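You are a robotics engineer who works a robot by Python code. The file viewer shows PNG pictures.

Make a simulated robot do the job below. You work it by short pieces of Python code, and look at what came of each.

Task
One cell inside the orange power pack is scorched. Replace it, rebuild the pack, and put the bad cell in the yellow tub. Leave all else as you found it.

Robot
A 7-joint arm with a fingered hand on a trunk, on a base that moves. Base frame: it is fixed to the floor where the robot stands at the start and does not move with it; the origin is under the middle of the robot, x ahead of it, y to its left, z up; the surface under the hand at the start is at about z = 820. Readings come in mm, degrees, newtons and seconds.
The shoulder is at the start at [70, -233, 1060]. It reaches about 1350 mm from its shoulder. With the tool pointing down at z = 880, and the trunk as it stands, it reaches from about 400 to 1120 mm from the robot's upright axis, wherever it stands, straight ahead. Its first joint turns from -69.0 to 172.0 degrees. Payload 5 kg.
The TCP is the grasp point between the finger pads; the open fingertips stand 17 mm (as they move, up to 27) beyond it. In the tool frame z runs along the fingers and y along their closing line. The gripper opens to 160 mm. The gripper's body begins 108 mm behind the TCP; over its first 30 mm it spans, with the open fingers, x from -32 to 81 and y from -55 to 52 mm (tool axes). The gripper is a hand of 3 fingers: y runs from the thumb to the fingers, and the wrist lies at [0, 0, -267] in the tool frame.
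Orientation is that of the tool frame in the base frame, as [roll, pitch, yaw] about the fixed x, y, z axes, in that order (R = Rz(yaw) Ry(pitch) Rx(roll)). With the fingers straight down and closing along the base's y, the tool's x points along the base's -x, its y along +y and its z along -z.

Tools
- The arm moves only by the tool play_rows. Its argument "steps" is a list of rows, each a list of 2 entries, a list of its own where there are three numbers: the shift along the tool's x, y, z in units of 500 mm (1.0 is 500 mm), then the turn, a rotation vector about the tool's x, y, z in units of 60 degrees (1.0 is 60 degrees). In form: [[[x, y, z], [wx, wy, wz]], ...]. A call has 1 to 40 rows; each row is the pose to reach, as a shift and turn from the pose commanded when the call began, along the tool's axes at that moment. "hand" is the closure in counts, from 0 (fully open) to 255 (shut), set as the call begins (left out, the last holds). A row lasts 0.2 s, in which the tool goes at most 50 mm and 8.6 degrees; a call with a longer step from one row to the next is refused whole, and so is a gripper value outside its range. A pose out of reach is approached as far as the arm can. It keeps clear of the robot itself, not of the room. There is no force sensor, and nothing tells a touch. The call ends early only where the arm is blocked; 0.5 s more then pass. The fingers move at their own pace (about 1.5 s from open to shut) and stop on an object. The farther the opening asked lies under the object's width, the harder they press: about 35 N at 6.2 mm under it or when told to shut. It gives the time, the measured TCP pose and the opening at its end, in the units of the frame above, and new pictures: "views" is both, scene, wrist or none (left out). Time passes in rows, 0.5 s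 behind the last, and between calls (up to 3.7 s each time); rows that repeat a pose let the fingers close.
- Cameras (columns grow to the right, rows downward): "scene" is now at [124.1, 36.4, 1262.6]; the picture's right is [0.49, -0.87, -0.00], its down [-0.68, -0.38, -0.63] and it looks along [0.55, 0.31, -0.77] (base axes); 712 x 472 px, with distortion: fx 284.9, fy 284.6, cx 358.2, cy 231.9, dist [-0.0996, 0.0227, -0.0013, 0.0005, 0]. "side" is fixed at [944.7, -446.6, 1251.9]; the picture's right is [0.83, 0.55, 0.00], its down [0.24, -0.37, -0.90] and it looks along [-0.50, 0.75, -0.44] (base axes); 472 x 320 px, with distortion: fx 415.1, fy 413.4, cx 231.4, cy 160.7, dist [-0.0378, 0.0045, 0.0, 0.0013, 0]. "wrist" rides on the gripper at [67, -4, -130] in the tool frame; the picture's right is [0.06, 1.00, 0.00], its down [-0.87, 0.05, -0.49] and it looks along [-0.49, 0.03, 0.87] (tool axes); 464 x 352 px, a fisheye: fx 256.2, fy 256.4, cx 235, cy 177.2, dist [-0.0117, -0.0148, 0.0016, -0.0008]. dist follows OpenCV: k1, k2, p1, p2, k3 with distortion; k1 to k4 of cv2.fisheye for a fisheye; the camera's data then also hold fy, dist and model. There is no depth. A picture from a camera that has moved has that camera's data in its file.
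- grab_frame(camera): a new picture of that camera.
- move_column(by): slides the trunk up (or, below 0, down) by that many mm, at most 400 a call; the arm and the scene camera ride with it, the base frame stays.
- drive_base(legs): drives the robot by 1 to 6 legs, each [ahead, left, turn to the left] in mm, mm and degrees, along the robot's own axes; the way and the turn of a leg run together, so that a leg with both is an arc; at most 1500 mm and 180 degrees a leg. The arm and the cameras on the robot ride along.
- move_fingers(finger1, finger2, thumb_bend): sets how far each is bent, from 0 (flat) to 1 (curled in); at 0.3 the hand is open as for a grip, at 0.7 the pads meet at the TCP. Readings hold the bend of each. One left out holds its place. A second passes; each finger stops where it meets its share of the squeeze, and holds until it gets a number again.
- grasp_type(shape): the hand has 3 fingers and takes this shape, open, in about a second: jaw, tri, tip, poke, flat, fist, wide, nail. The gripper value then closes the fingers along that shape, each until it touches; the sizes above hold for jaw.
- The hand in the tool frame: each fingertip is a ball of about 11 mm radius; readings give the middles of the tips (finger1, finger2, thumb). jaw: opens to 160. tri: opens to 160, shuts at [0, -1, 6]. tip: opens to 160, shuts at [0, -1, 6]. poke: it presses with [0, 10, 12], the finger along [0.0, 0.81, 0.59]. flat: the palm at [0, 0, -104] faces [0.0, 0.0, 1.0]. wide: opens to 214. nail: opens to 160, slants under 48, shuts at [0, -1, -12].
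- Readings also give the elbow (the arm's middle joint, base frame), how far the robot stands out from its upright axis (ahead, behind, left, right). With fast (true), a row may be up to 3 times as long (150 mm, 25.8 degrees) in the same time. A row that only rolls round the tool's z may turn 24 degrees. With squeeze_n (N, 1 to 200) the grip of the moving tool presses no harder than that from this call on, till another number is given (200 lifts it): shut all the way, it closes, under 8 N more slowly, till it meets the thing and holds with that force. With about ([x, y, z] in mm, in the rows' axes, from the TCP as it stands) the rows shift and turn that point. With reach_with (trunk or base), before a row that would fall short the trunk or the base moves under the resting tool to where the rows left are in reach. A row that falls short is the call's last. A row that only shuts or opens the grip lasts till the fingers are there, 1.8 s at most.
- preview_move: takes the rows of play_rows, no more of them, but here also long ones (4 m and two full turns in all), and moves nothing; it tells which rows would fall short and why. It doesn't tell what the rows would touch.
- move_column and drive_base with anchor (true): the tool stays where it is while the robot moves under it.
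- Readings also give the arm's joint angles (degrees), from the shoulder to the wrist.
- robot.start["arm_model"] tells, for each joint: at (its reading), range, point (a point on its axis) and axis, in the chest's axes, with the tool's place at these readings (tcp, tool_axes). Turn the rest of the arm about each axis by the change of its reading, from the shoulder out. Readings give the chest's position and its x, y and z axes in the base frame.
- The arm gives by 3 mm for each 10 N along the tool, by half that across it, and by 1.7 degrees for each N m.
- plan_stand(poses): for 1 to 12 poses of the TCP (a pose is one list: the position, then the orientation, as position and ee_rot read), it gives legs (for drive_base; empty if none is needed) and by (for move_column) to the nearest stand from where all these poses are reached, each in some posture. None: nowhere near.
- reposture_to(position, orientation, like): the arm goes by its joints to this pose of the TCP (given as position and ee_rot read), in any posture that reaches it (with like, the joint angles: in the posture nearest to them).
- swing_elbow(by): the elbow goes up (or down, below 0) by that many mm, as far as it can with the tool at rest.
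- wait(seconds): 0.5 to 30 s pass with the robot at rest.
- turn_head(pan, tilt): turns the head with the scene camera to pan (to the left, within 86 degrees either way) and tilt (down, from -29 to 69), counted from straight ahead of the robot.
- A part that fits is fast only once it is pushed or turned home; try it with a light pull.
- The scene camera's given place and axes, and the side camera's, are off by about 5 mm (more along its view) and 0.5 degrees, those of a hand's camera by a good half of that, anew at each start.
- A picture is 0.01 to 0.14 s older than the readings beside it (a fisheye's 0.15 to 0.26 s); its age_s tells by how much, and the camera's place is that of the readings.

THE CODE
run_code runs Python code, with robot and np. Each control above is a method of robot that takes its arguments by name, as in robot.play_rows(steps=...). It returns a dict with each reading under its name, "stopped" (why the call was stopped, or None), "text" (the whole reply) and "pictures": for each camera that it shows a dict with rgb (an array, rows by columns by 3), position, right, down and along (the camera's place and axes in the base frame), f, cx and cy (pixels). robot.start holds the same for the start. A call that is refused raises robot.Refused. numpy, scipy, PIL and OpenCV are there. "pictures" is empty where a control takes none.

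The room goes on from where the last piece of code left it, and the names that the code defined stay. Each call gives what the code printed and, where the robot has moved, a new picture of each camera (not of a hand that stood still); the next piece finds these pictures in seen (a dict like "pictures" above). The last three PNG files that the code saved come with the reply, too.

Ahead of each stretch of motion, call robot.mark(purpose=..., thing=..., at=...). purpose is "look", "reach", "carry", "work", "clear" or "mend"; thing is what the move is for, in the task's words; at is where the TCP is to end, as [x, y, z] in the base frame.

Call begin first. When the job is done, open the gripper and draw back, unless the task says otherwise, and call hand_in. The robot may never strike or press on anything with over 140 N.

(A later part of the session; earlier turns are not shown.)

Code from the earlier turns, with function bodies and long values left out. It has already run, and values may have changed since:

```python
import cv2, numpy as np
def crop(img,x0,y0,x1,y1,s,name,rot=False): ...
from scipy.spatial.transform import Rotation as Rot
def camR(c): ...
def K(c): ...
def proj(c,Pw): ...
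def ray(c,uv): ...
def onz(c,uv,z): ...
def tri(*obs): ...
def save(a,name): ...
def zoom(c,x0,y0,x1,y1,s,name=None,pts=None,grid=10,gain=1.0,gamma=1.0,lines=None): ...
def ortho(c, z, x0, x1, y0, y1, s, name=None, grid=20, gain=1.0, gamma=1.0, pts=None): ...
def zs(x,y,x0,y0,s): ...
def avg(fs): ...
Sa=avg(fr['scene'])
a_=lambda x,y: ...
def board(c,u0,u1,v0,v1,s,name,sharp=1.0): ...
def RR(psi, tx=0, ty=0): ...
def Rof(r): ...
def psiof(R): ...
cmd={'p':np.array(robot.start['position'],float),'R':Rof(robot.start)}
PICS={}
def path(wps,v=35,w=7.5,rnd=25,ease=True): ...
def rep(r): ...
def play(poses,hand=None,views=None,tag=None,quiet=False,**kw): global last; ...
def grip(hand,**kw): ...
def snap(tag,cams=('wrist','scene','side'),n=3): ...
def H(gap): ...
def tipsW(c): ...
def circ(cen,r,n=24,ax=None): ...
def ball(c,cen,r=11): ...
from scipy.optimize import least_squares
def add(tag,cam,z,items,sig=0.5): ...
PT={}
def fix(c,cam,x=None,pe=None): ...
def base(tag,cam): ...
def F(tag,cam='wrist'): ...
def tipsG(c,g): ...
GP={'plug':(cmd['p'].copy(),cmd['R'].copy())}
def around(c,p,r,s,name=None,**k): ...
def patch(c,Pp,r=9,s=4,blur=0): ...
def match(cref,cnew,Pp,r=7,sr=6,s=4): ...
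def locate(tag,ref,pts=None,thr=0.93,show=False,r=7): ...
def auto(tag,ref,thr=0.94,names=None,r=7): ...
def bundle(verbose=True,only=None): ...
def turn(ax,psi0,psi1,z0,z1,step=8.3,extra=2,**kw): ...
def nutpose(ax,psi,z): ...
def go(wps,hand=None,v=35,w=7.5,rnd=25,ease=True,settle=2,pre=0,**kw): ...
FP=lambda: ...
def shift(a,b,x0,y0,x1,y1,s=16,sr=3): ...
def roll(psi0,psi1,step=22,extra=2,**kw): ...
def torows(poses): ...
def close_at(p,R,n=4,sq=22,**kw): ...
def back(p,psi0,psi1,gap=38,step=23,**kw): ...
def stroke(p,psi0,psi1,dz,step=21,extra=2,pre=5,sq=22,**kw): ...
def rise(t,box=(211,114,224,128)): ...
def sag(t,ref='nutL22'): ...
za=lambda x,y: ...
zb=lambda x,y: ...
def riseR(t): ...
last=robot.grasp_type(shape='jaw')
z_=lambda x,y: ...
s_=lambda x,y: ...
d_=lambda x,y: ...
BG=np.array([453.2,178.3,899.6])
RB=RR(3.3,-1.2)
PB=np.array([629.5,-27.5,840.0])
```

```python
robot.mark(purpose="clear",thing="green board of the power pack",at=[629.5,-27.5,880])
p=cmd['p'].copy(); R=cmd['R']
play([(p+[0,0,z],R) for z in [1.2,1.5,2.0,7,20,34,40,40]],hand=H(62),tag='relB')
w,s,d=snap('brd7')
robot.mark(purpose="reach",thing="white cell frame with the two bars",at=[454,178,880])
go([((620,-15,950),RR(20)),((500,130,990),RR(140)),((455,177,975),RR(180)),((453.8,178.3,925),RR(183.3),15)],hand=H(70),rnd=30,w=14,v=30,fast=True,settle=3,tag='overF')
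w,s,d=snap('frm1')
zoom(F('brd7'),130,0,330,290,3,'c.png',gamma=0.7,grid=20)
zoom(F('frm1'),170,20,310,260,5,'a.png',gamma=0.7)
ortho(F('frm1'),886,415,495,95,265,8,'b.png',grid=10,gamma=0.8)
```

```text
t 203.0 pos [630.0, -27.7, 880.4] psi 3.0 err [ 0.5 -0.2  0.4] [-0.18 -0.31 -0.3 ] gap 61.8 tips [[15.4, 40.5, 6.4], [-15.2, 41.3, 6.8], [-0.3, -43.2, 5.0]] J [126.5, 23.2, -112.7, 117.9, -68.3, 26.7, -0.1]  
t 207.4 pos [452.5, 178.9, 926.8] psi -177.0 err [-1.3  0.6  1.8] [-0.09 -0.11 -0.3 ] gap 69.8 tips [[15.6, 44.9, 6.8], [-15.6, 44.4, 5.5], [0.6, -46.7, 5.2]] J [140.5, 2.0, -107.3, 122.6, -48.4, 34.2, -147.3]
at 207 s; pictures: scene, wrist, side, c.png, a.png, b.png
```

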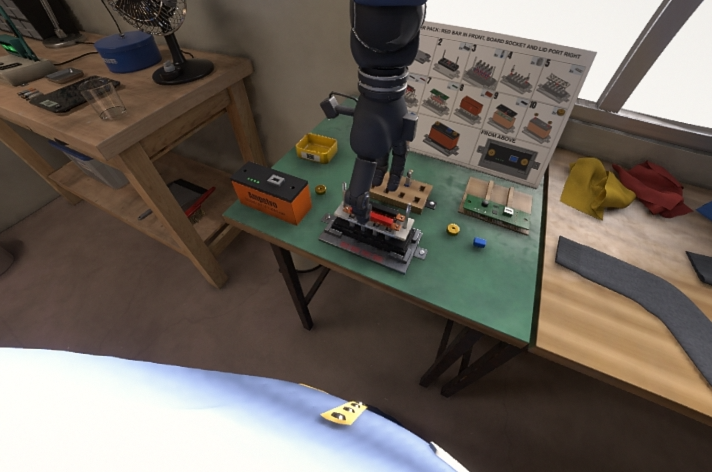

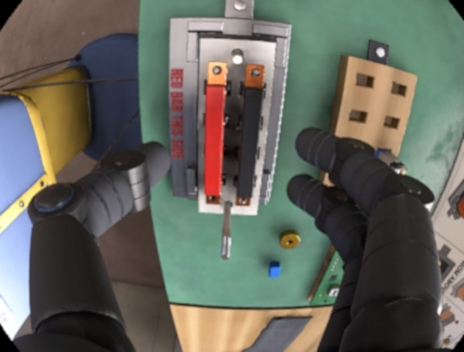

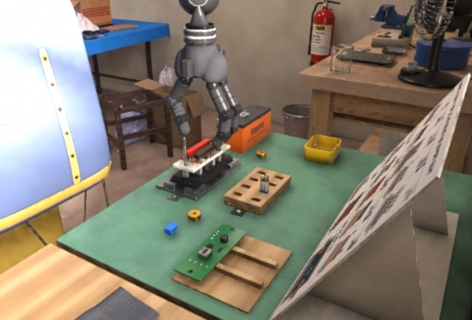

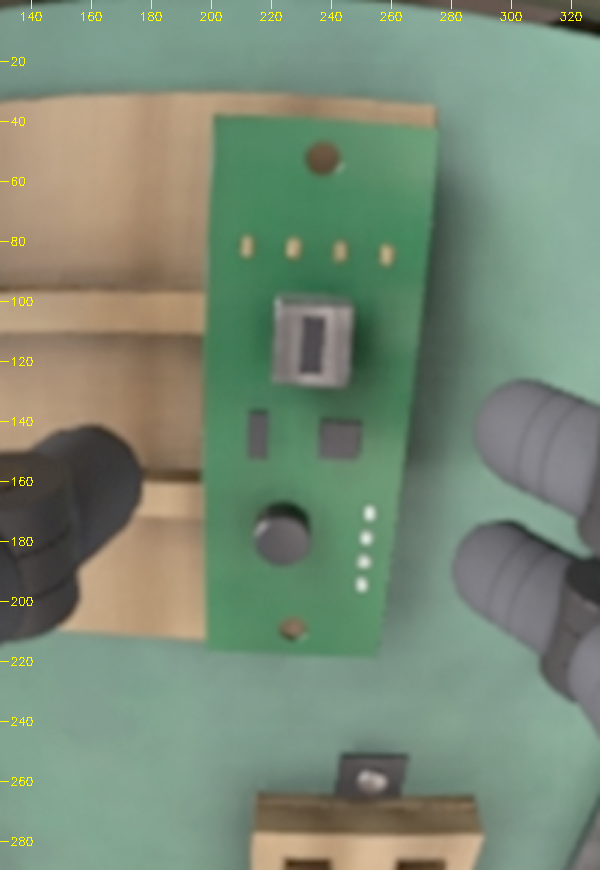

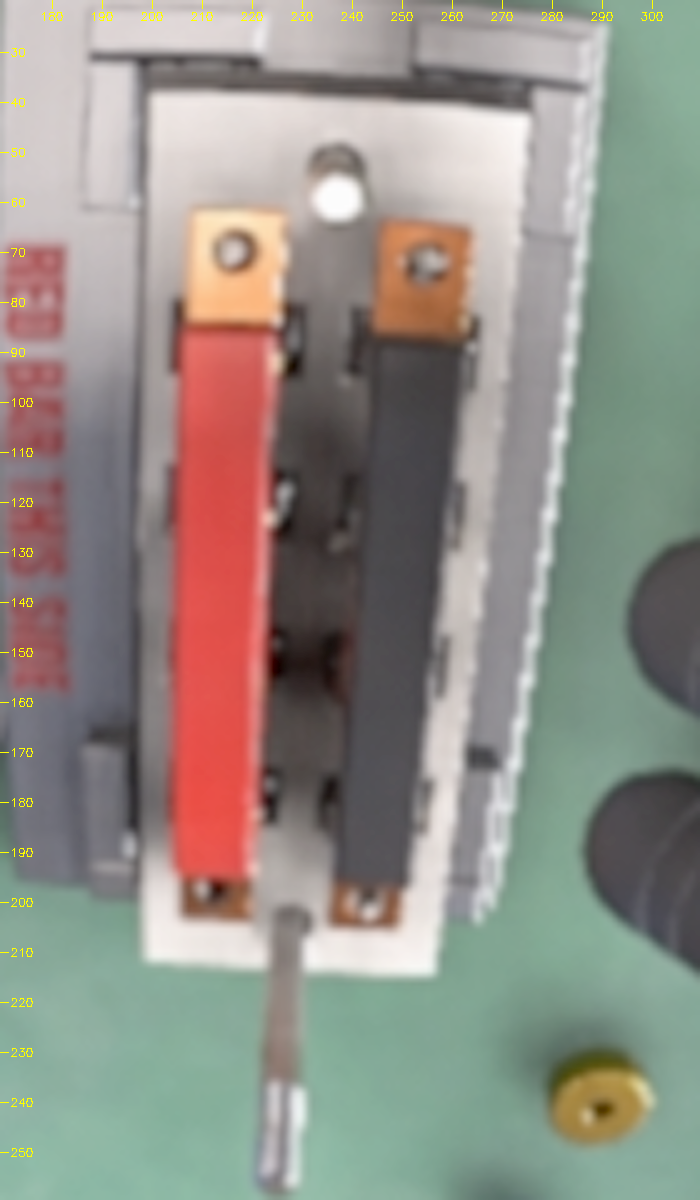

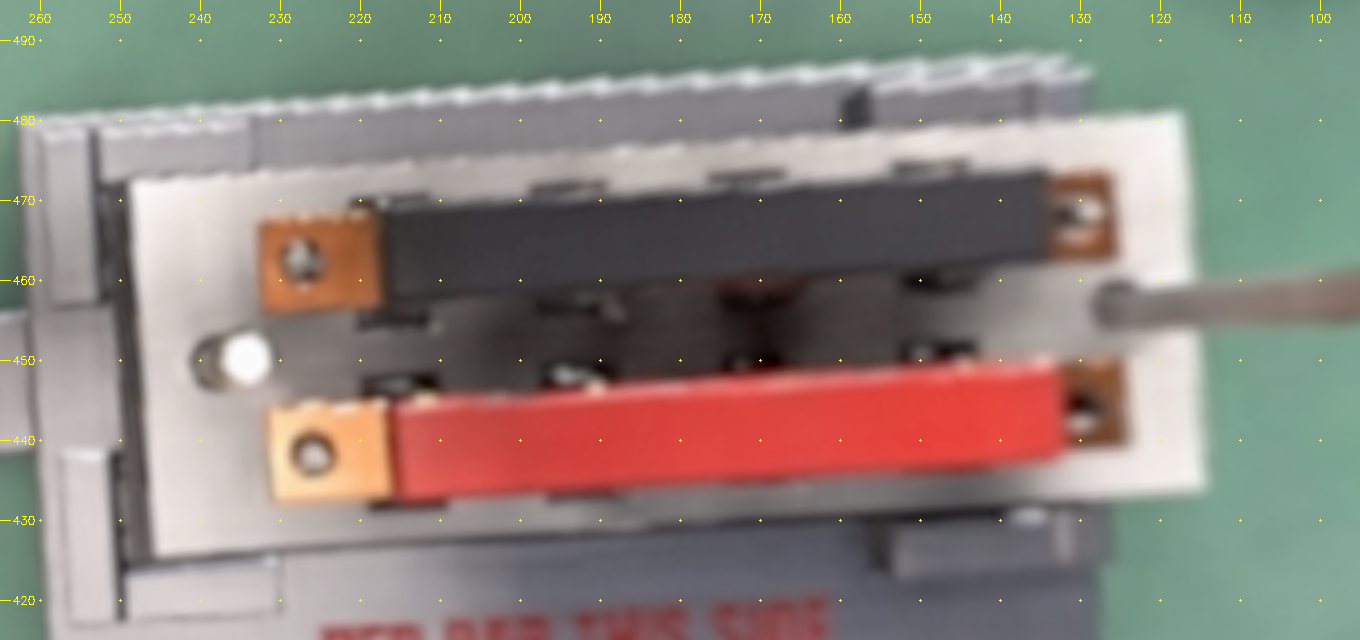

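```python
wf=F('frm1'); Sf=F('brd6','scene'); Df=F('brd7','side')
zoom(F('frm1','side'),165,130,240,190,16,'a.png',gamma=0.8,grid=5)
z_=lambda x,y: zs(x,y,170,20,5); s_=lambda x,y: zs(x,y,315,170,10); d_=lambda x,y: zs(x,y,150,65,8)
Df=F('hous6','side')
print('FR',tri((wf,z_(143,960)),(Sf,s_(890,688)),(Df,d_(186,795))))
print('BR',tri((wf,z_(436,975)),(Sf,s_(988,498)),(Df,d_(348,845))))
print('FL',tri((wf,z_(150,90)),(Sf,s_(180,432))))
print('BL',tri((wf,z_(531,111)),(Df,d_(645,645))))
print('redR hole',tri((wf,z_(210,890)),(Sf,s_(808,568))),'blkR',tri((wf,z_(366,903)),(Sf,s_(853,474))))
print('red top FR',tri((wf,z_(173,873)),(Sf,s_(755,537))),'red top BR',tri((wf,z_(250,878)),(Sf,s_(778,492))))
board(Sa,0,170,85,195,8,'b.png',0.5)
```

```text
FR (array([432.7, 107. , 875.5]), [[0.1, -0.7], [0.4, 0.1], [-0.0, -0.2]])
BR (array([483.1, 109.3, 874.9]), [[-0.4, -0.4], [0.3, -0.1], [0.1, -0.1]])
FL (array([423.7, 246.6, 876.8]), [[-0.6, -1.1], [0.5, 0.0]])
BL (array([474.6, 249.8, 874.7]), [[0.8, -0.4], [-0.3, 0.0]])
redR hole (array([443.3, 129. , 884.7]), [[-0.1, -0.2], [0.1, -0.0]]) blkR (array([467.4, 130.6, 885.6]), [[-0.6, -0.7], [0.3, -0.2]])
red top FR (array([437.9, 137.5, 893.7]), [[-0.1, -0.2], [0.1, -0.0]]) red top BR (array([449.2, 138.3, 893.9]), [[-0.2, -0.2], [0.1, -0.1]])
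at 207 s; pictures: a.png, b.png
```

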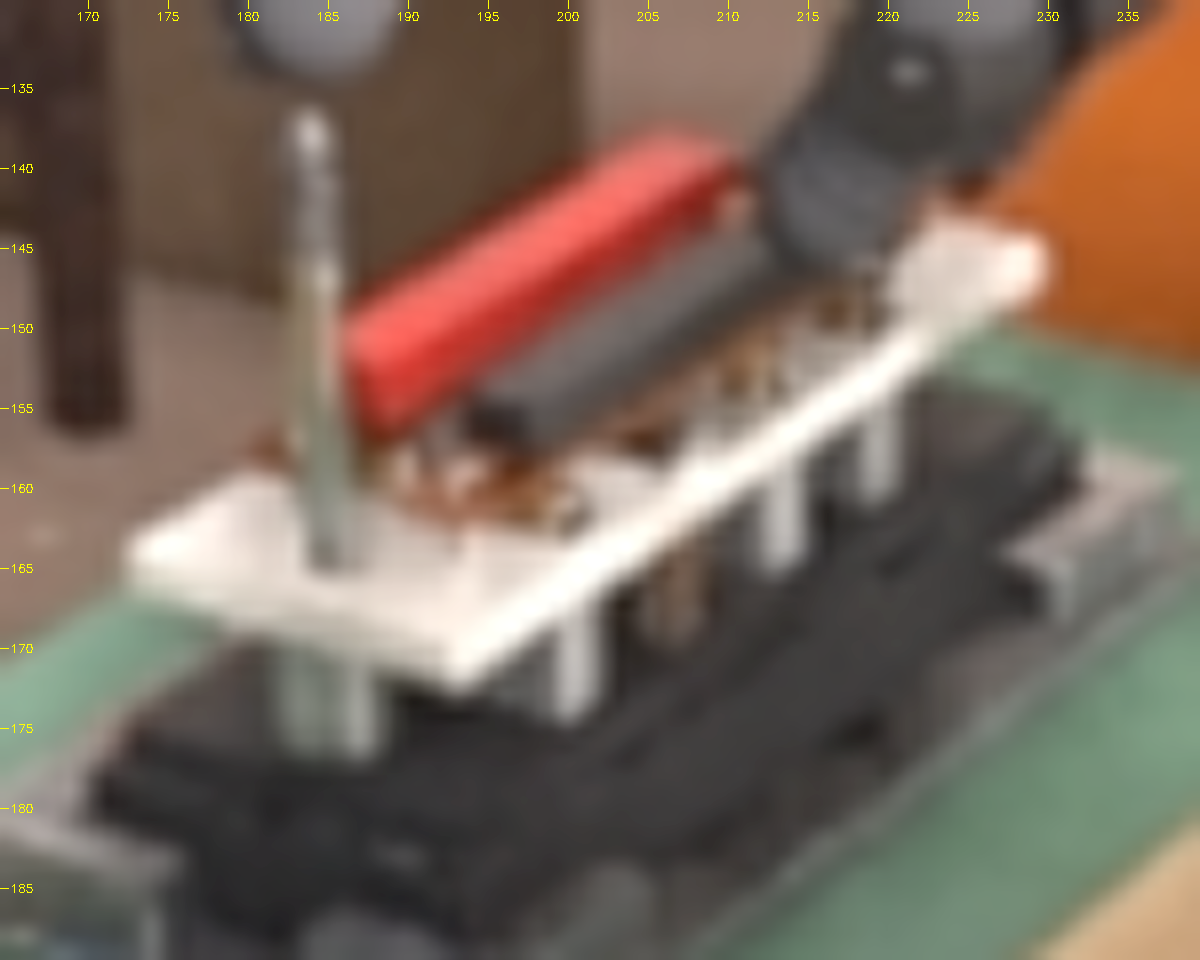

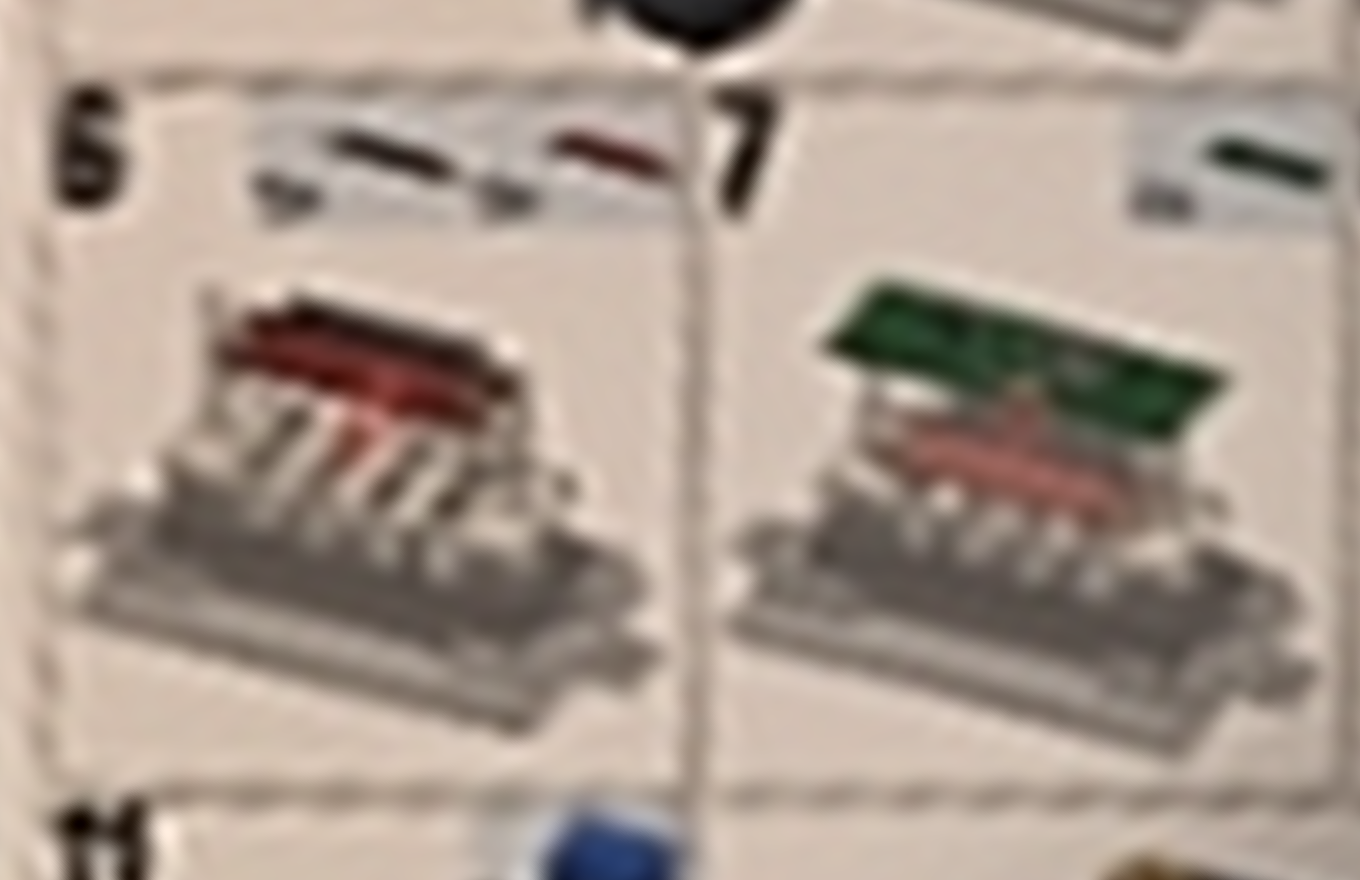

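```python
cs=np.array([onz(wf,z_(*p),875.3) for p in [(143,960),(436,975),(531,111),(150,90)]]); print(cs.round(1),cs.mean(0))
for a,b in [(0,3),(1,2)]: print(np.degrees(np.arctan2(cs[a,0]-cs[b,0],cs[b,1]-cs[a,1])))
FG=np.array([cs.mean(0)[0]+0.6,cs.mean(0)[1],878.3]); RF=RR(183.6,-1.2)
go([(FG+[0,0,10],RF,12),(FG,None,5)],hand=H(65),rnd=0,settle=1,tag='frmdown')
close_at(FG,RF,n=5,sq=14,tag='frmgrip')
w,s,d=snap('frm3'); GP['frm']=(FG.copy(),RF)
robot.mark(purpose="carry",thing="white cell frame with the two bars",at=[705,-23,841.5])
go([(FG+[0,0,7],None,2.5)],settle=2,tag='frmup')
w,s,d=snap('frm4')
save(np.hstack([zoom(F(t),150,0,330,290,4,gamma=0.8,grid=20) for t in ['frm3','frm4']]),'a.png')
save(np.hstack([zoom(F(t,'side'),165,125,240,190,10,gamma=0.8,grid=10) for t in ['frm3','frm4']]),'b.png')
```

```text
[[432.7 106.1 875.3]
 [483.5 109.2 875.3]
 [474.  249.4 875.3]
 [424.  245.9 875.3]] [453.53417599 177.64573131 875.3       ]
3.55329768485472
3.838076322582832
t 209.1 pos [453.5, 179.2, 879.0] psi -176.5 err [-0.6  1.6  0.7] [-0.01  0.2  -0.1 ] gap 65.4 tips [[15.5, 43.8, 7.0], [-15.5, 43.2, 6.0], [-0.2, -45.0, 4.7]] J [137.9, 0.0, -109.5, 124.4, -47.1, 28.0, -146.2]  
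t 210.9 pos [453.5, 179.2, 879.0] psi -176.5 err [-0.6  1.6  0.7] [-0.01  0.2  -0.1 ] gap 46.0 tips [[15.1, 32.7, 5.7], [-15.0, 31.9, 6.8], [-0.6, -34.9, 4.0]] J [137.9, 0.0, -109.5, 124.4, -47.1, 28.0, -146.2]  
t 212.0 pos [453.6, 180.0, 886.1] psi -176.5 err [-0.5  2.4  0.8] [-0.01  0.2  -0.1 ] gap 45.7 tips [[15.2, 31.6, 6.7], [-15.0, 31.9, 6.8], [-0.6, -34.9, 4.0]] J [138.3, 0.2, -109.1, 124.3, -47.3, 28.7, -146.3]
at 212 s; pictures: scene, wrist, side, a.png, b.png
```

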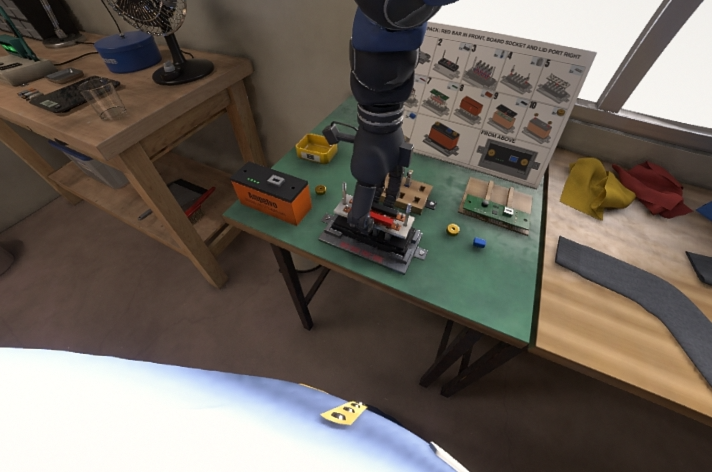

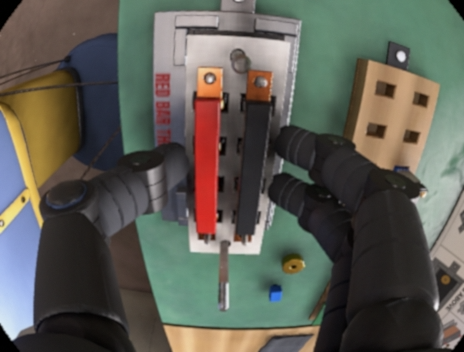

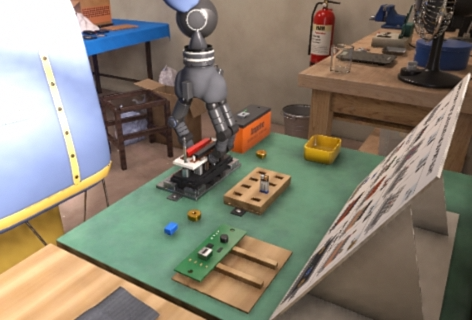

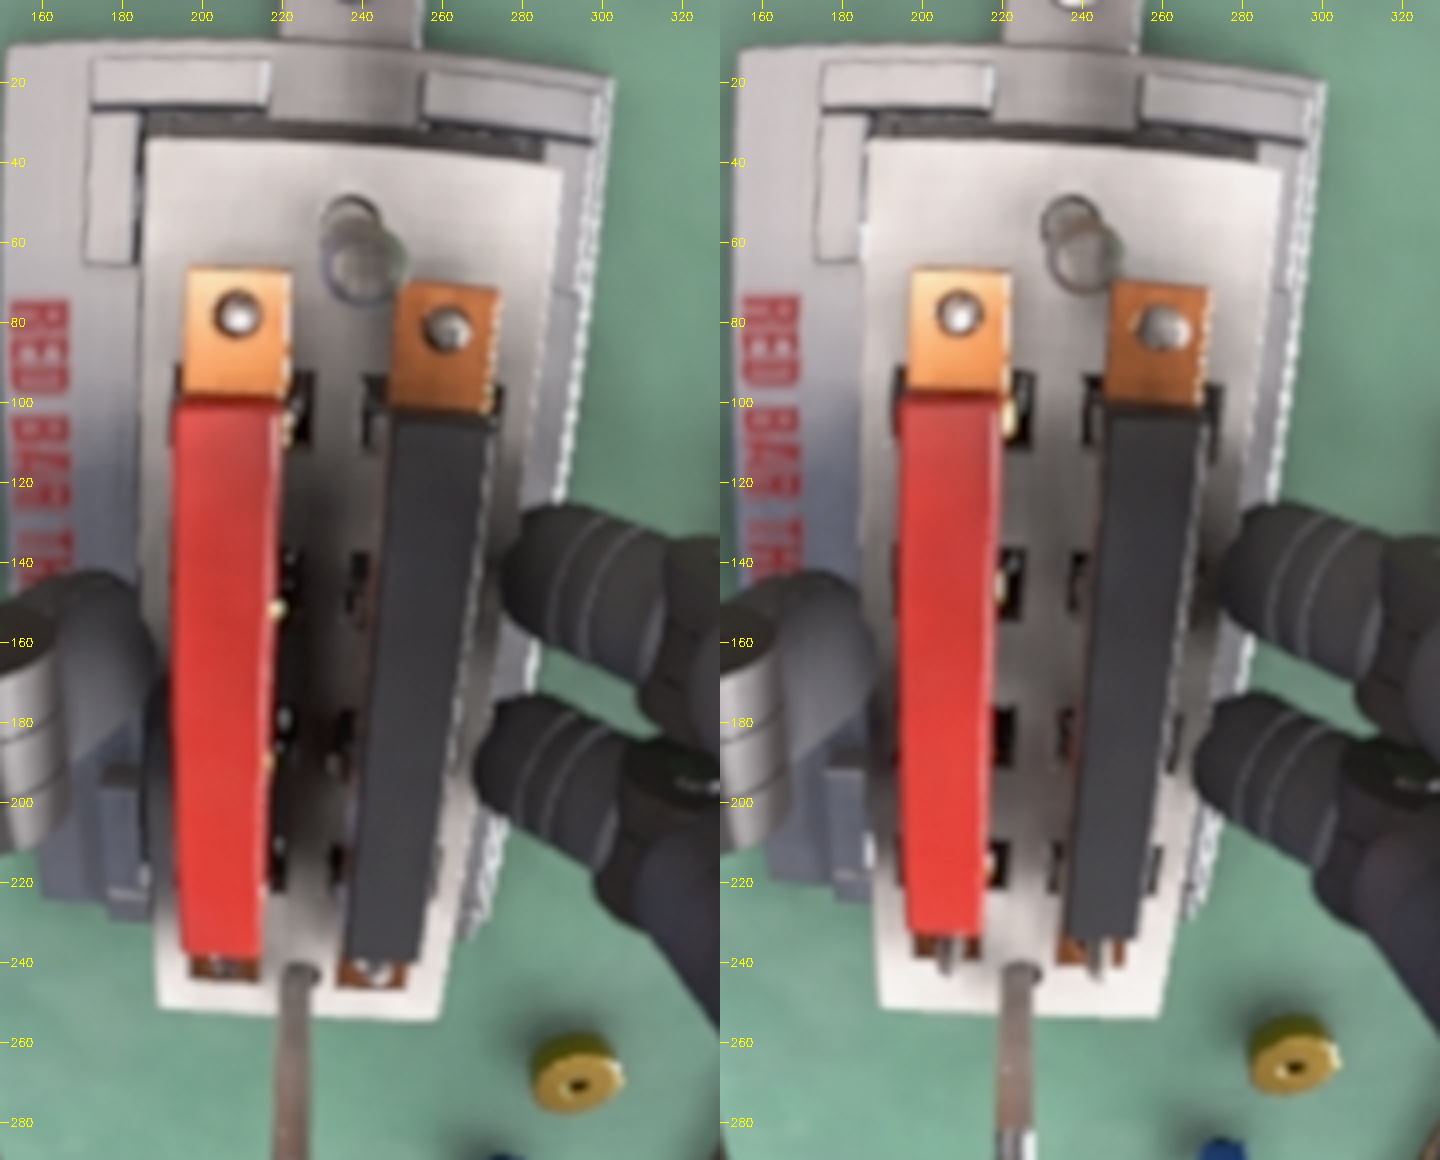

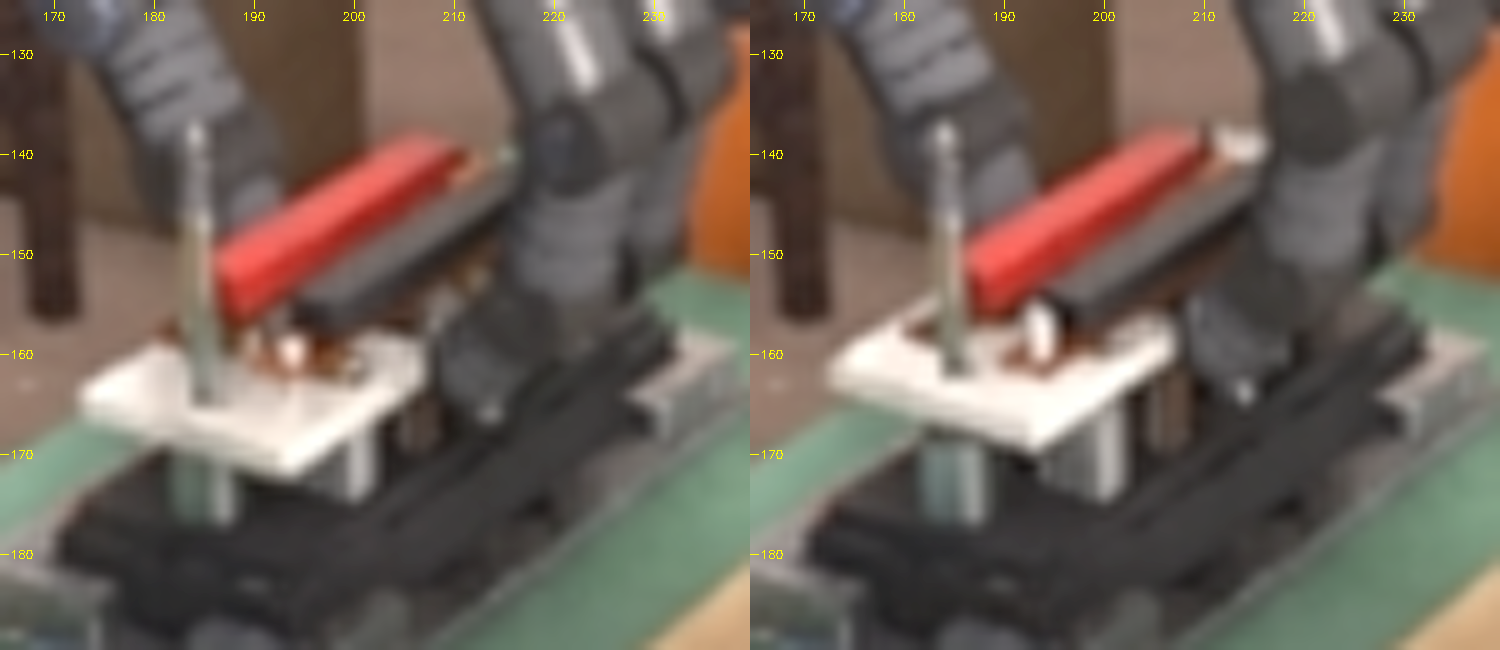

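```python
go([(FG+[0,0,14],None,2.5),(FG+[0,0,30],None,5)],rnd=0,settle=2,tag='frmup2')
w,s,d=snap('frm5')
save(np.hstack([zoom(F(t),150,0,330,290,4,gamma=0.8,grid=20) for t in ['frm4','frm5']]),'a.png')
save(np.hstack([zoom(F(t,'side'),165,115,240,190,10,gamma=0.8,grid=10) for t in ['frm4','frm5']]),'b.png')
```

```text
t 213.9 pos [454.6, 178.0, 908.8] psi -176.6 err [0.5 0.4 0.5] [-0.11  0.19 -0.2 ] gap 45.7 tips [[15.2, 31.6, 6.7], [-15.0, 31.9, 6.8], [-0.6, -34.9, 4.0]] J [139.7, 1.3, -108.0, 123.7, -48.0, 31.2, -146.8]
at 214 s; pictures: scene, wrist, side, a.png, b.png
```

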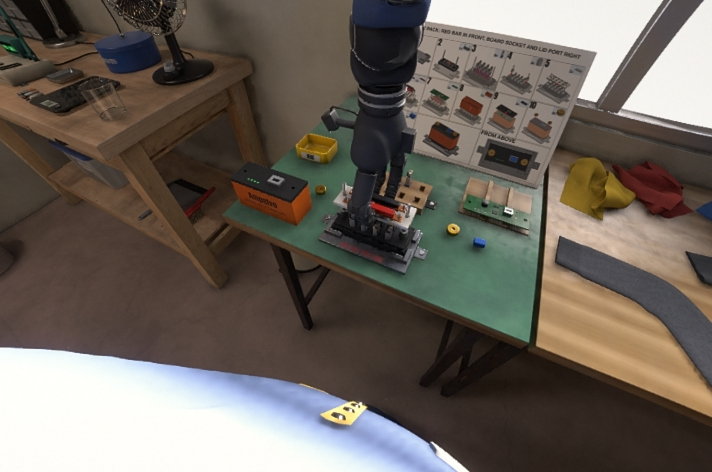

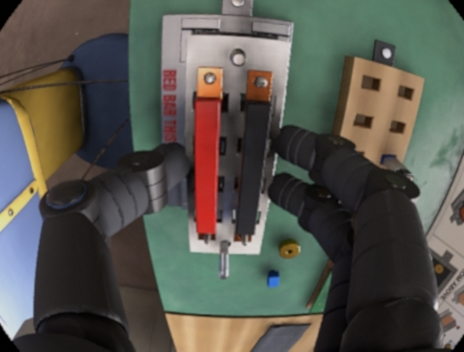

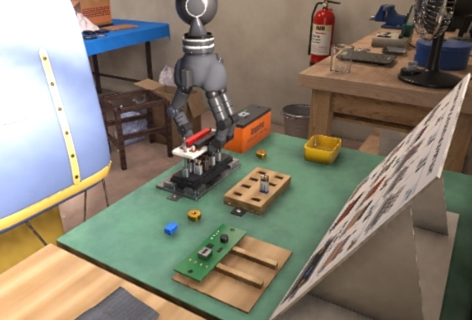

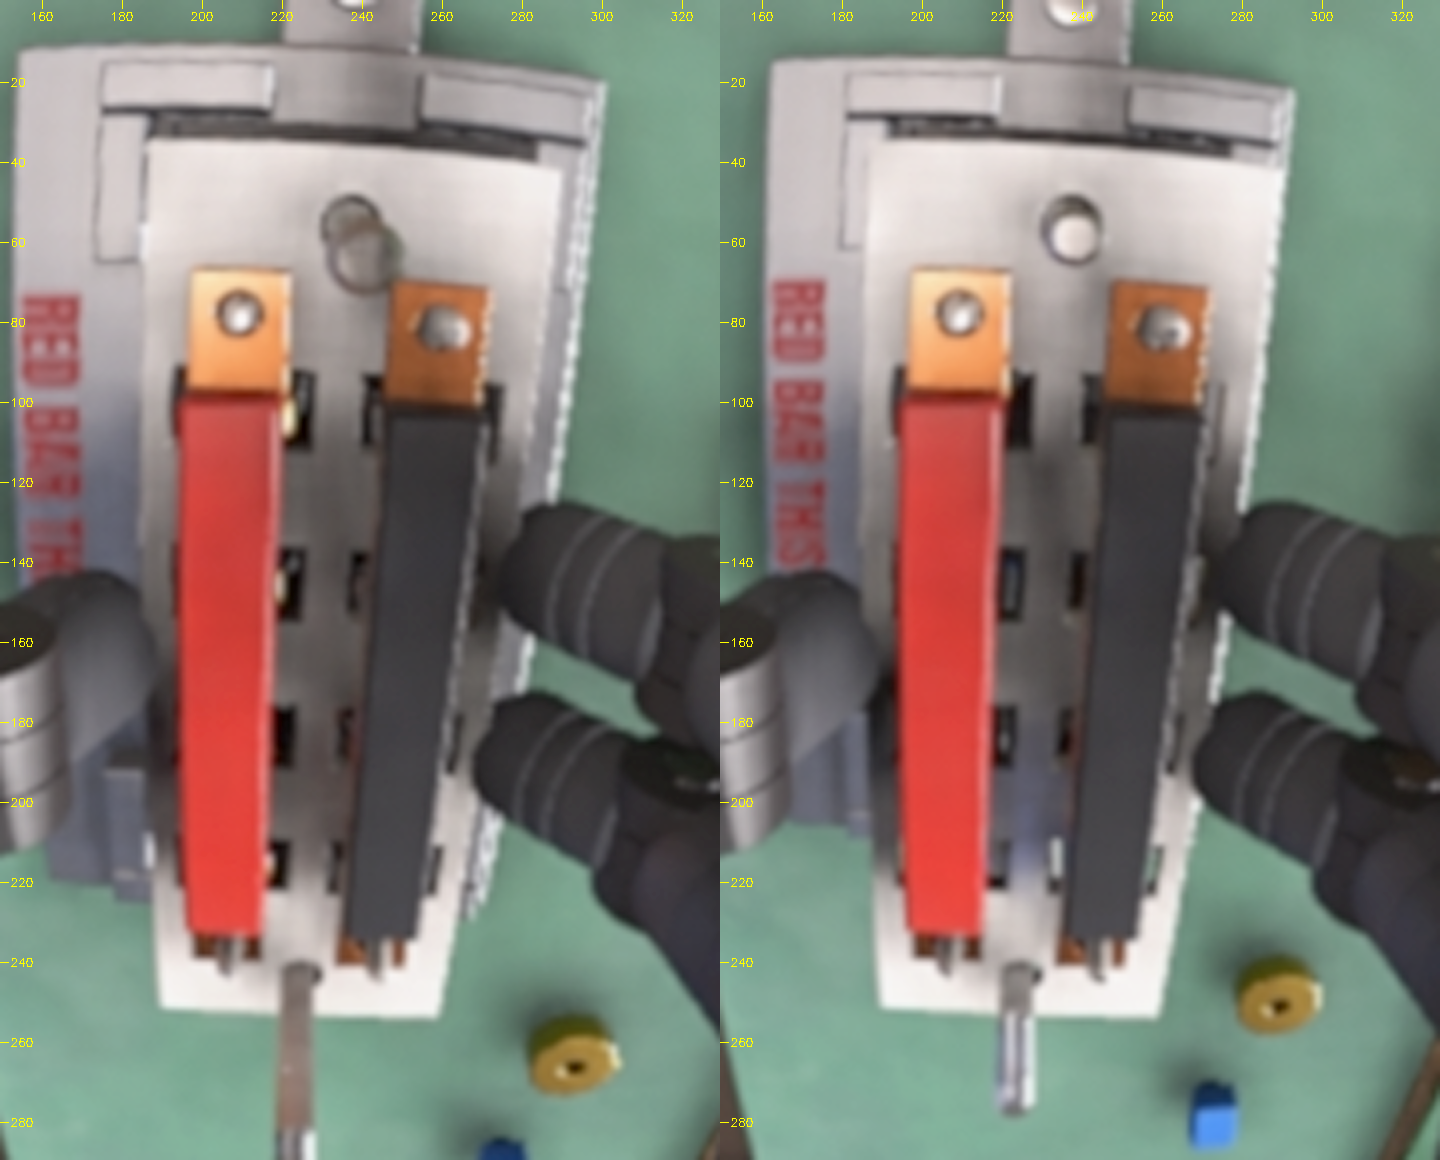

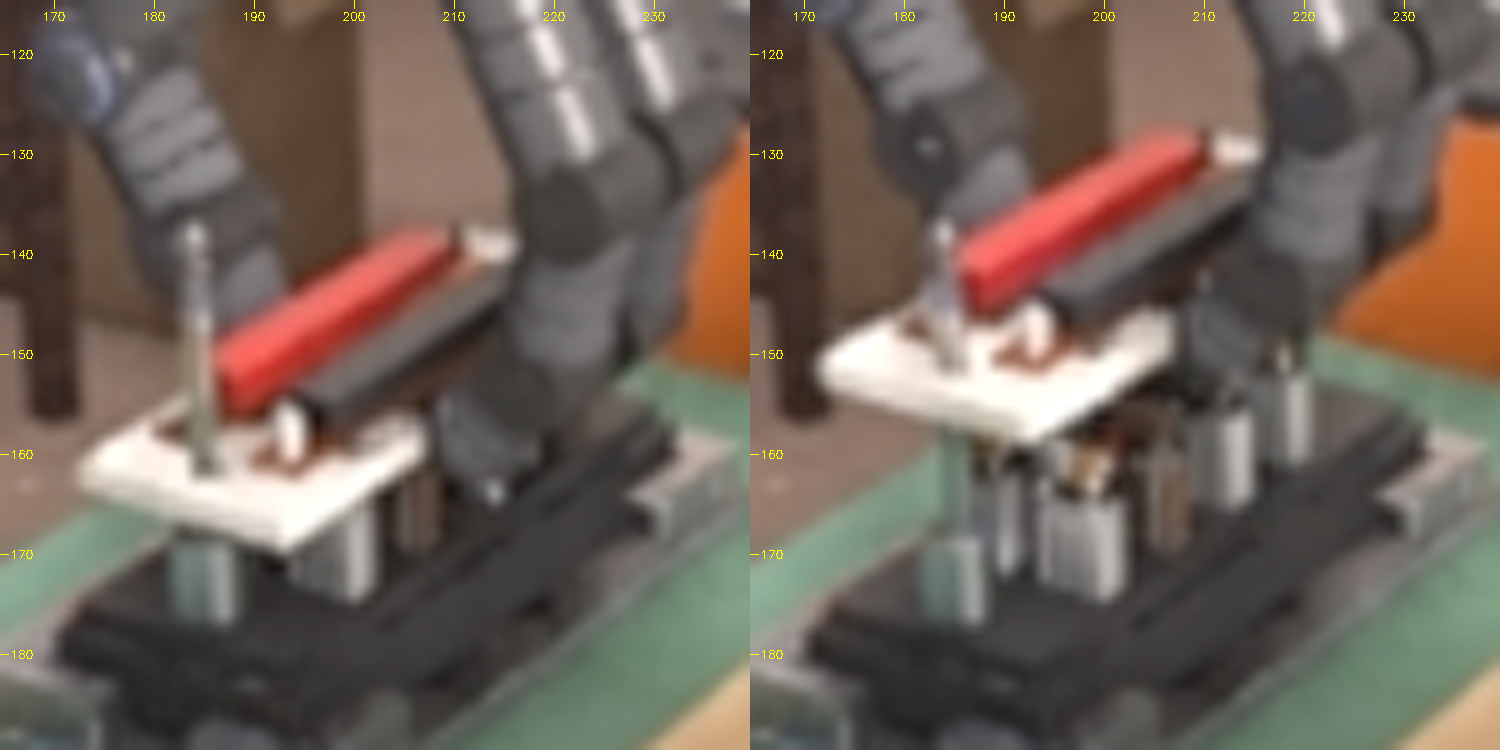

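```python
go([(FG+[0,0,68],None,8)],rnd=0,settle=2,tag='frmup3')
w,s,d=snap('frm6')
print(shift(PICS['frm3']['wrist'],PICS['frm6']['wrist'],186,38,230,60,sr=6))
wf=F('brd6'); print(onz(wf,[(37,40),(42,120),(48,185)],820).round(1))
PF=np.array([708.6,-22.8,841.3])
wps=[(FG+[0,0,95],None,20),((680,0,965),None),(PF+[-4,0,65],None),(PF+[0,0,10],None,20),(PF,None,3.5)]
print(robot.preview_move(steps=torows(path(wps,rnd=35,v=28)))['text'])
zoom(F('frm6','side'),165,105,290,200,10,'b.png',gamma=0.8,grid=10)
zoom(F('frm6','scene'),315,170,435,280,10,'c.png',gamma=0.6)
```

```text
t 215.5 pos [454.2, 178.8, 948.9] psi -176.7 err [0.1 1.2 2.6] [-0.   0.  -0.3] gap 45.7 tips [[15.2, 31.6, 6.7], [-15.0, 31.9, 6.8], [-0.6, -34.9, 4.0]] J [142.6, 2.6, -106.8, 122.4, -48.3, 35.4, -147.8]  
(0.0, 0.62)
[[ 768.8 -100.   820. ]
 [ 767.6  -41.6  820. ]
 [ 775.3   13.9  820. ]]
would fall short: row 14, 15, 16, 17, 18, 19, 20, 21 (row 14: joint 3, 7 at its end (1 is at the shoulder); short by 19.0 mm and 1.0 degrees; another posture of the arm reaches the last pose; with reach_with the robot looks for a place from which the rows are in reach)
fingertips at the last pose, as now bent (base frame): [[739.0, -6.0, 837.0], [741.0, -36.0, 838.0], [673.0, -25.0, 838.0]]
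at 215 s; pictures: scene, wrist, side, b.png, c.png
```

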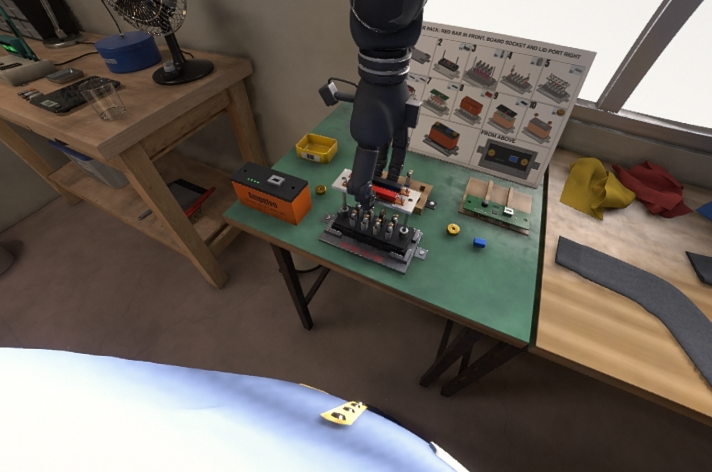

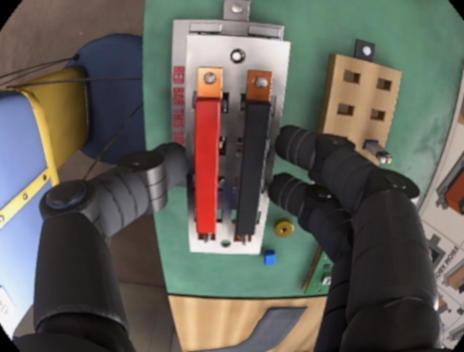

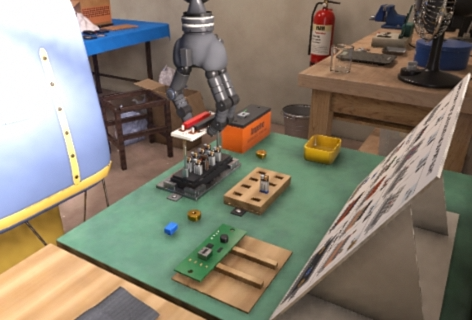

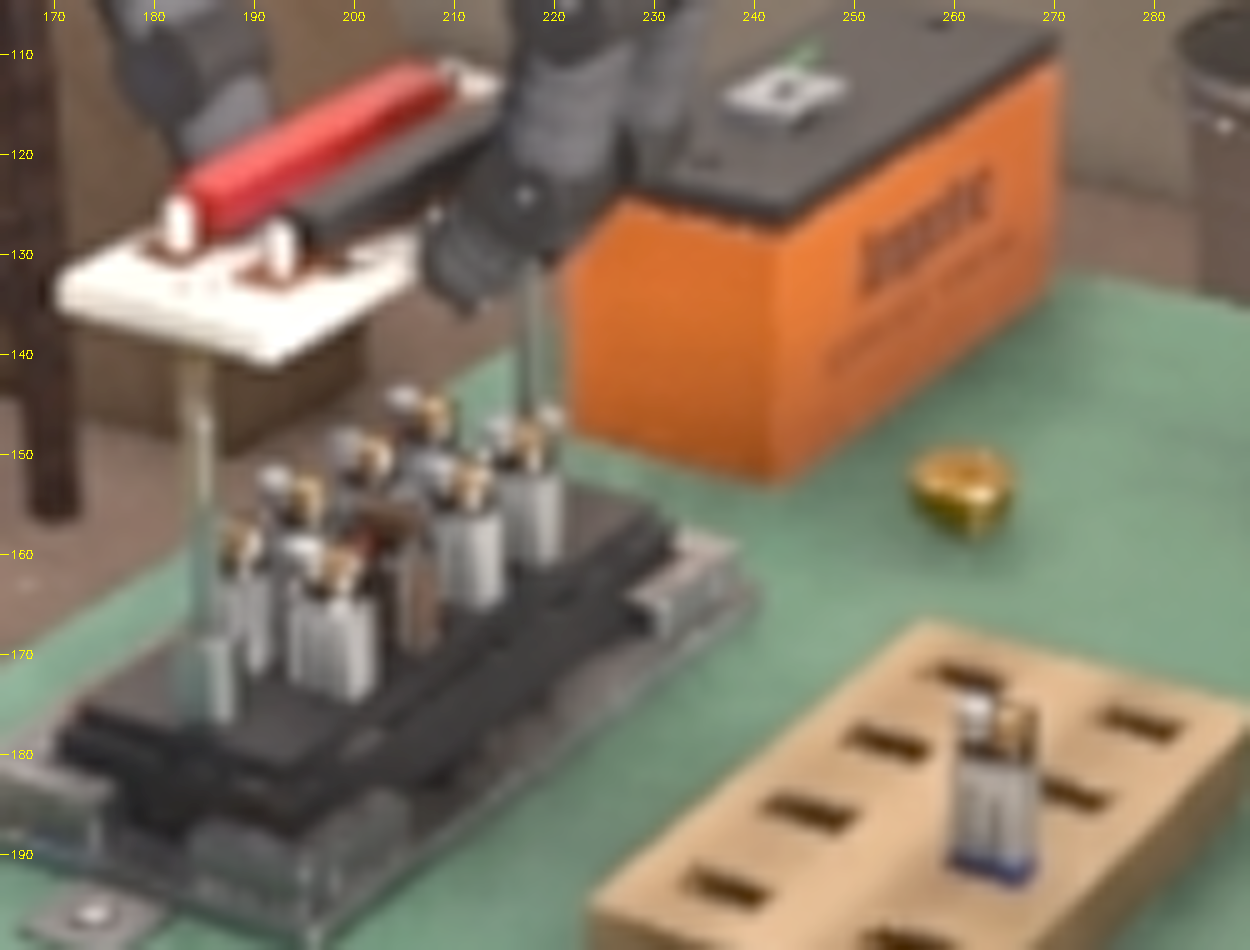

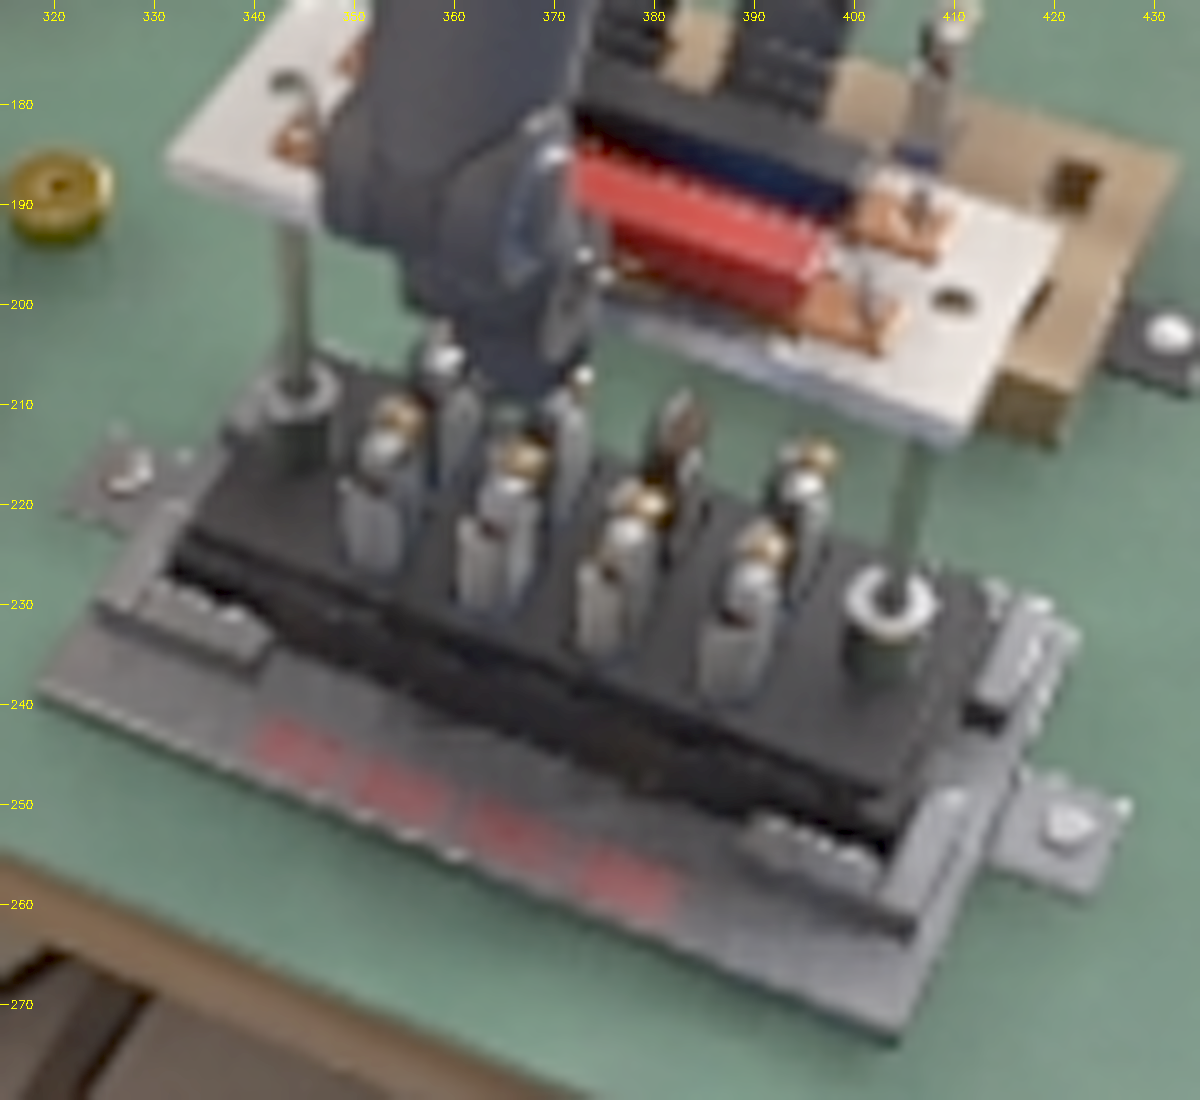

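```python
AM=robot.start['arm_model']; q0=np.array(AM['at']); RNG=np.array(AM['range'])
def fk(q,dz=0):
    R=np.eye(3); t=np.zeros(3); el=None
    for i in range(7):
        a=np.array(AM['axis'][i]); a=a/np.linalg.norm(a); p=np.array(AM['point'][i])
        if i==3: el=R@p+t
        Ri=Rot.from_rotvec(a*np.radians(q[i]-q0[i])).as_matrix(); ti=p-Ri@p
        t=R@ti+t; R=R@Ri
    Rc=np.array(robot.start['chest axes']).T; pc=np.array(robot.start['chest position'])+[0,0,dz]
    return Rc@(R@np.array(AM['tcp'])+t)+pc, Rc@R@np.array(AM['tool_axes']).T, Rc@el+pc
print(fk(last['joint angles'])[0],last['position'])
def ik(p,R,q,fixi=None,val=None,dz=0):
    def f(x):
        P_,R_,e=fk(x,dz); r=np.r_[P_-p,Rot.from_matrix(R_@R.T).as_rotvec(degrees=True)*3]
        return np.r_[r,(x[fixi]-val)*3] if fixi is not None else r
    s=least_squares(f,np.array(q,float)); return s.x,np.abs(s.fun).max()
for dz in [0,-100,100]:
  q=np.array([124,22,-114,118,-66,23,-179.])
  for j3 in [-100,-110,-120,-130,-140,-147]:
    q,e=ik(PF,RF,q,2,j3,dz); print(dz,q.round(0),round(e,2),fk(q,dz)[2].round(0))
```

```text
[450.6349538  180.63142624 949.94583752] [454.2, 178.8, 948.9]
0 [ 110.   24. -100.  107.  -83.   16. -191.] 0.0 [ 567. -430. 1235.]
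0 [ 117.   23. -110.  108.  -74.   20. -190.] 0.0 [ 548. -416. 1293.]
0 [ 124.   20. -120.  109.  -63.   24. -187.] 0.0 [ 526. -392. 1350.]
0 [ 131.   16. -130.  110.  -52.   27. -184.] 0.0 [ 499. -356. 1403.]
0 [ 137.   10. -140.  111.  -39.   30. -179.] 0.0 [ 469. -306. 1451.]
0 [ 141.    5. -147.  111.  -29.   32. -176.] 0.0 [ 446. -263. 1478.]
-100 [ 119.   24. -100.  104.  -85.   25. -194.] 0.0 [ 538. -423. 1208.]
-100 [ 126.   22. -110.  106.  -75.   29. -192.] 0.0 [ 511. -410. 1261.]
-100 [ 133.   19. -120.  107.  -65.   33. -189.] 0.0 [ 480. -388. 1313.]
-100 [ 139.   15. -130.  108.  -53.   37. -185.] 0.0 [ 447. -353. 1361.]
-100 [ 145.   10. -140.  109.  -39.   40. -181.] 0.0 [ 410. -306. 1403.]
-100 [ 149.    5. -147.  109.  -28.   42. -177.] 0.0 [ 385. -265. 1426.]
100 [ 101.   24. -100.  107.  -82.    7. -191.] 0.0 [ 588. -432. 1255.]
100 [ 108.   23. -110.  108.  -73.   11. -190.] 0.0 [ 578. -418. 1315.]
100 [ 115.   20. -120.  109.  -63.   15. -187.] 0.0 [ 565. -393. 1374.]
100 [ 122.   16. -130.  110.  -52.   18. -184.] 0.0 [ 547. -356. 1431.]
100 [ 128.   10. -140.  111.  -39.   21. -180.] 0.0 [ 525. -305. 1483.]
100 [ 132.    5. -147.  111.  -30.   23. -176.] 0.0 [ 507. -260. 1514.]
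at 215 s; pictures: none, as the robot has not moved
```

```python
wf=F('brd7'); z3=lambda x,y: zs(x,y,130,0,3)
zoom(wf,60,20,300,260,5,'a.png',gamma=0.8,pts=[PT[n] for n in PT if n.startswith('rail') or n.startswith('rest')])
for psi in [177,175,173]:
    PF=np.array([711,-20.5,841.3]); RF2=RR(psi,-1.2)
    wps=[(FG+[0,0,95],None,20),((680,0,965),RF2),(PF+[-4,0,65],None),(PF+[0,0,10],None,20),(PF,None,3.5)]
    print(psi,robot.preview_move(steps=torows(path(wps,rnd=35,v=28)))['text'])
```

```text
177 every row is in reach
fingertips at the last pose, as now bent (base frame): [[743.0, -7.0, 837.0], [741.0, -37.0, 838.0], [675.0, -18.0, 838.0]]
175 every row is in reach
fingertips at the last pose, as now bent (base frame): [[743.0, -8.0, 837.0], [741.0, -38.0, 838.0], [675.0, -17.0, 838.0]]
173 every row is in reach
fingertips at the last pose, as now bent (base frame): [[744.0, -9.0, 837.0], [740.0, -39.0, 838.0], [675.0, -16.0, 838.0]]
at 215 s; pictures: scene, wrist, side, a.png
```

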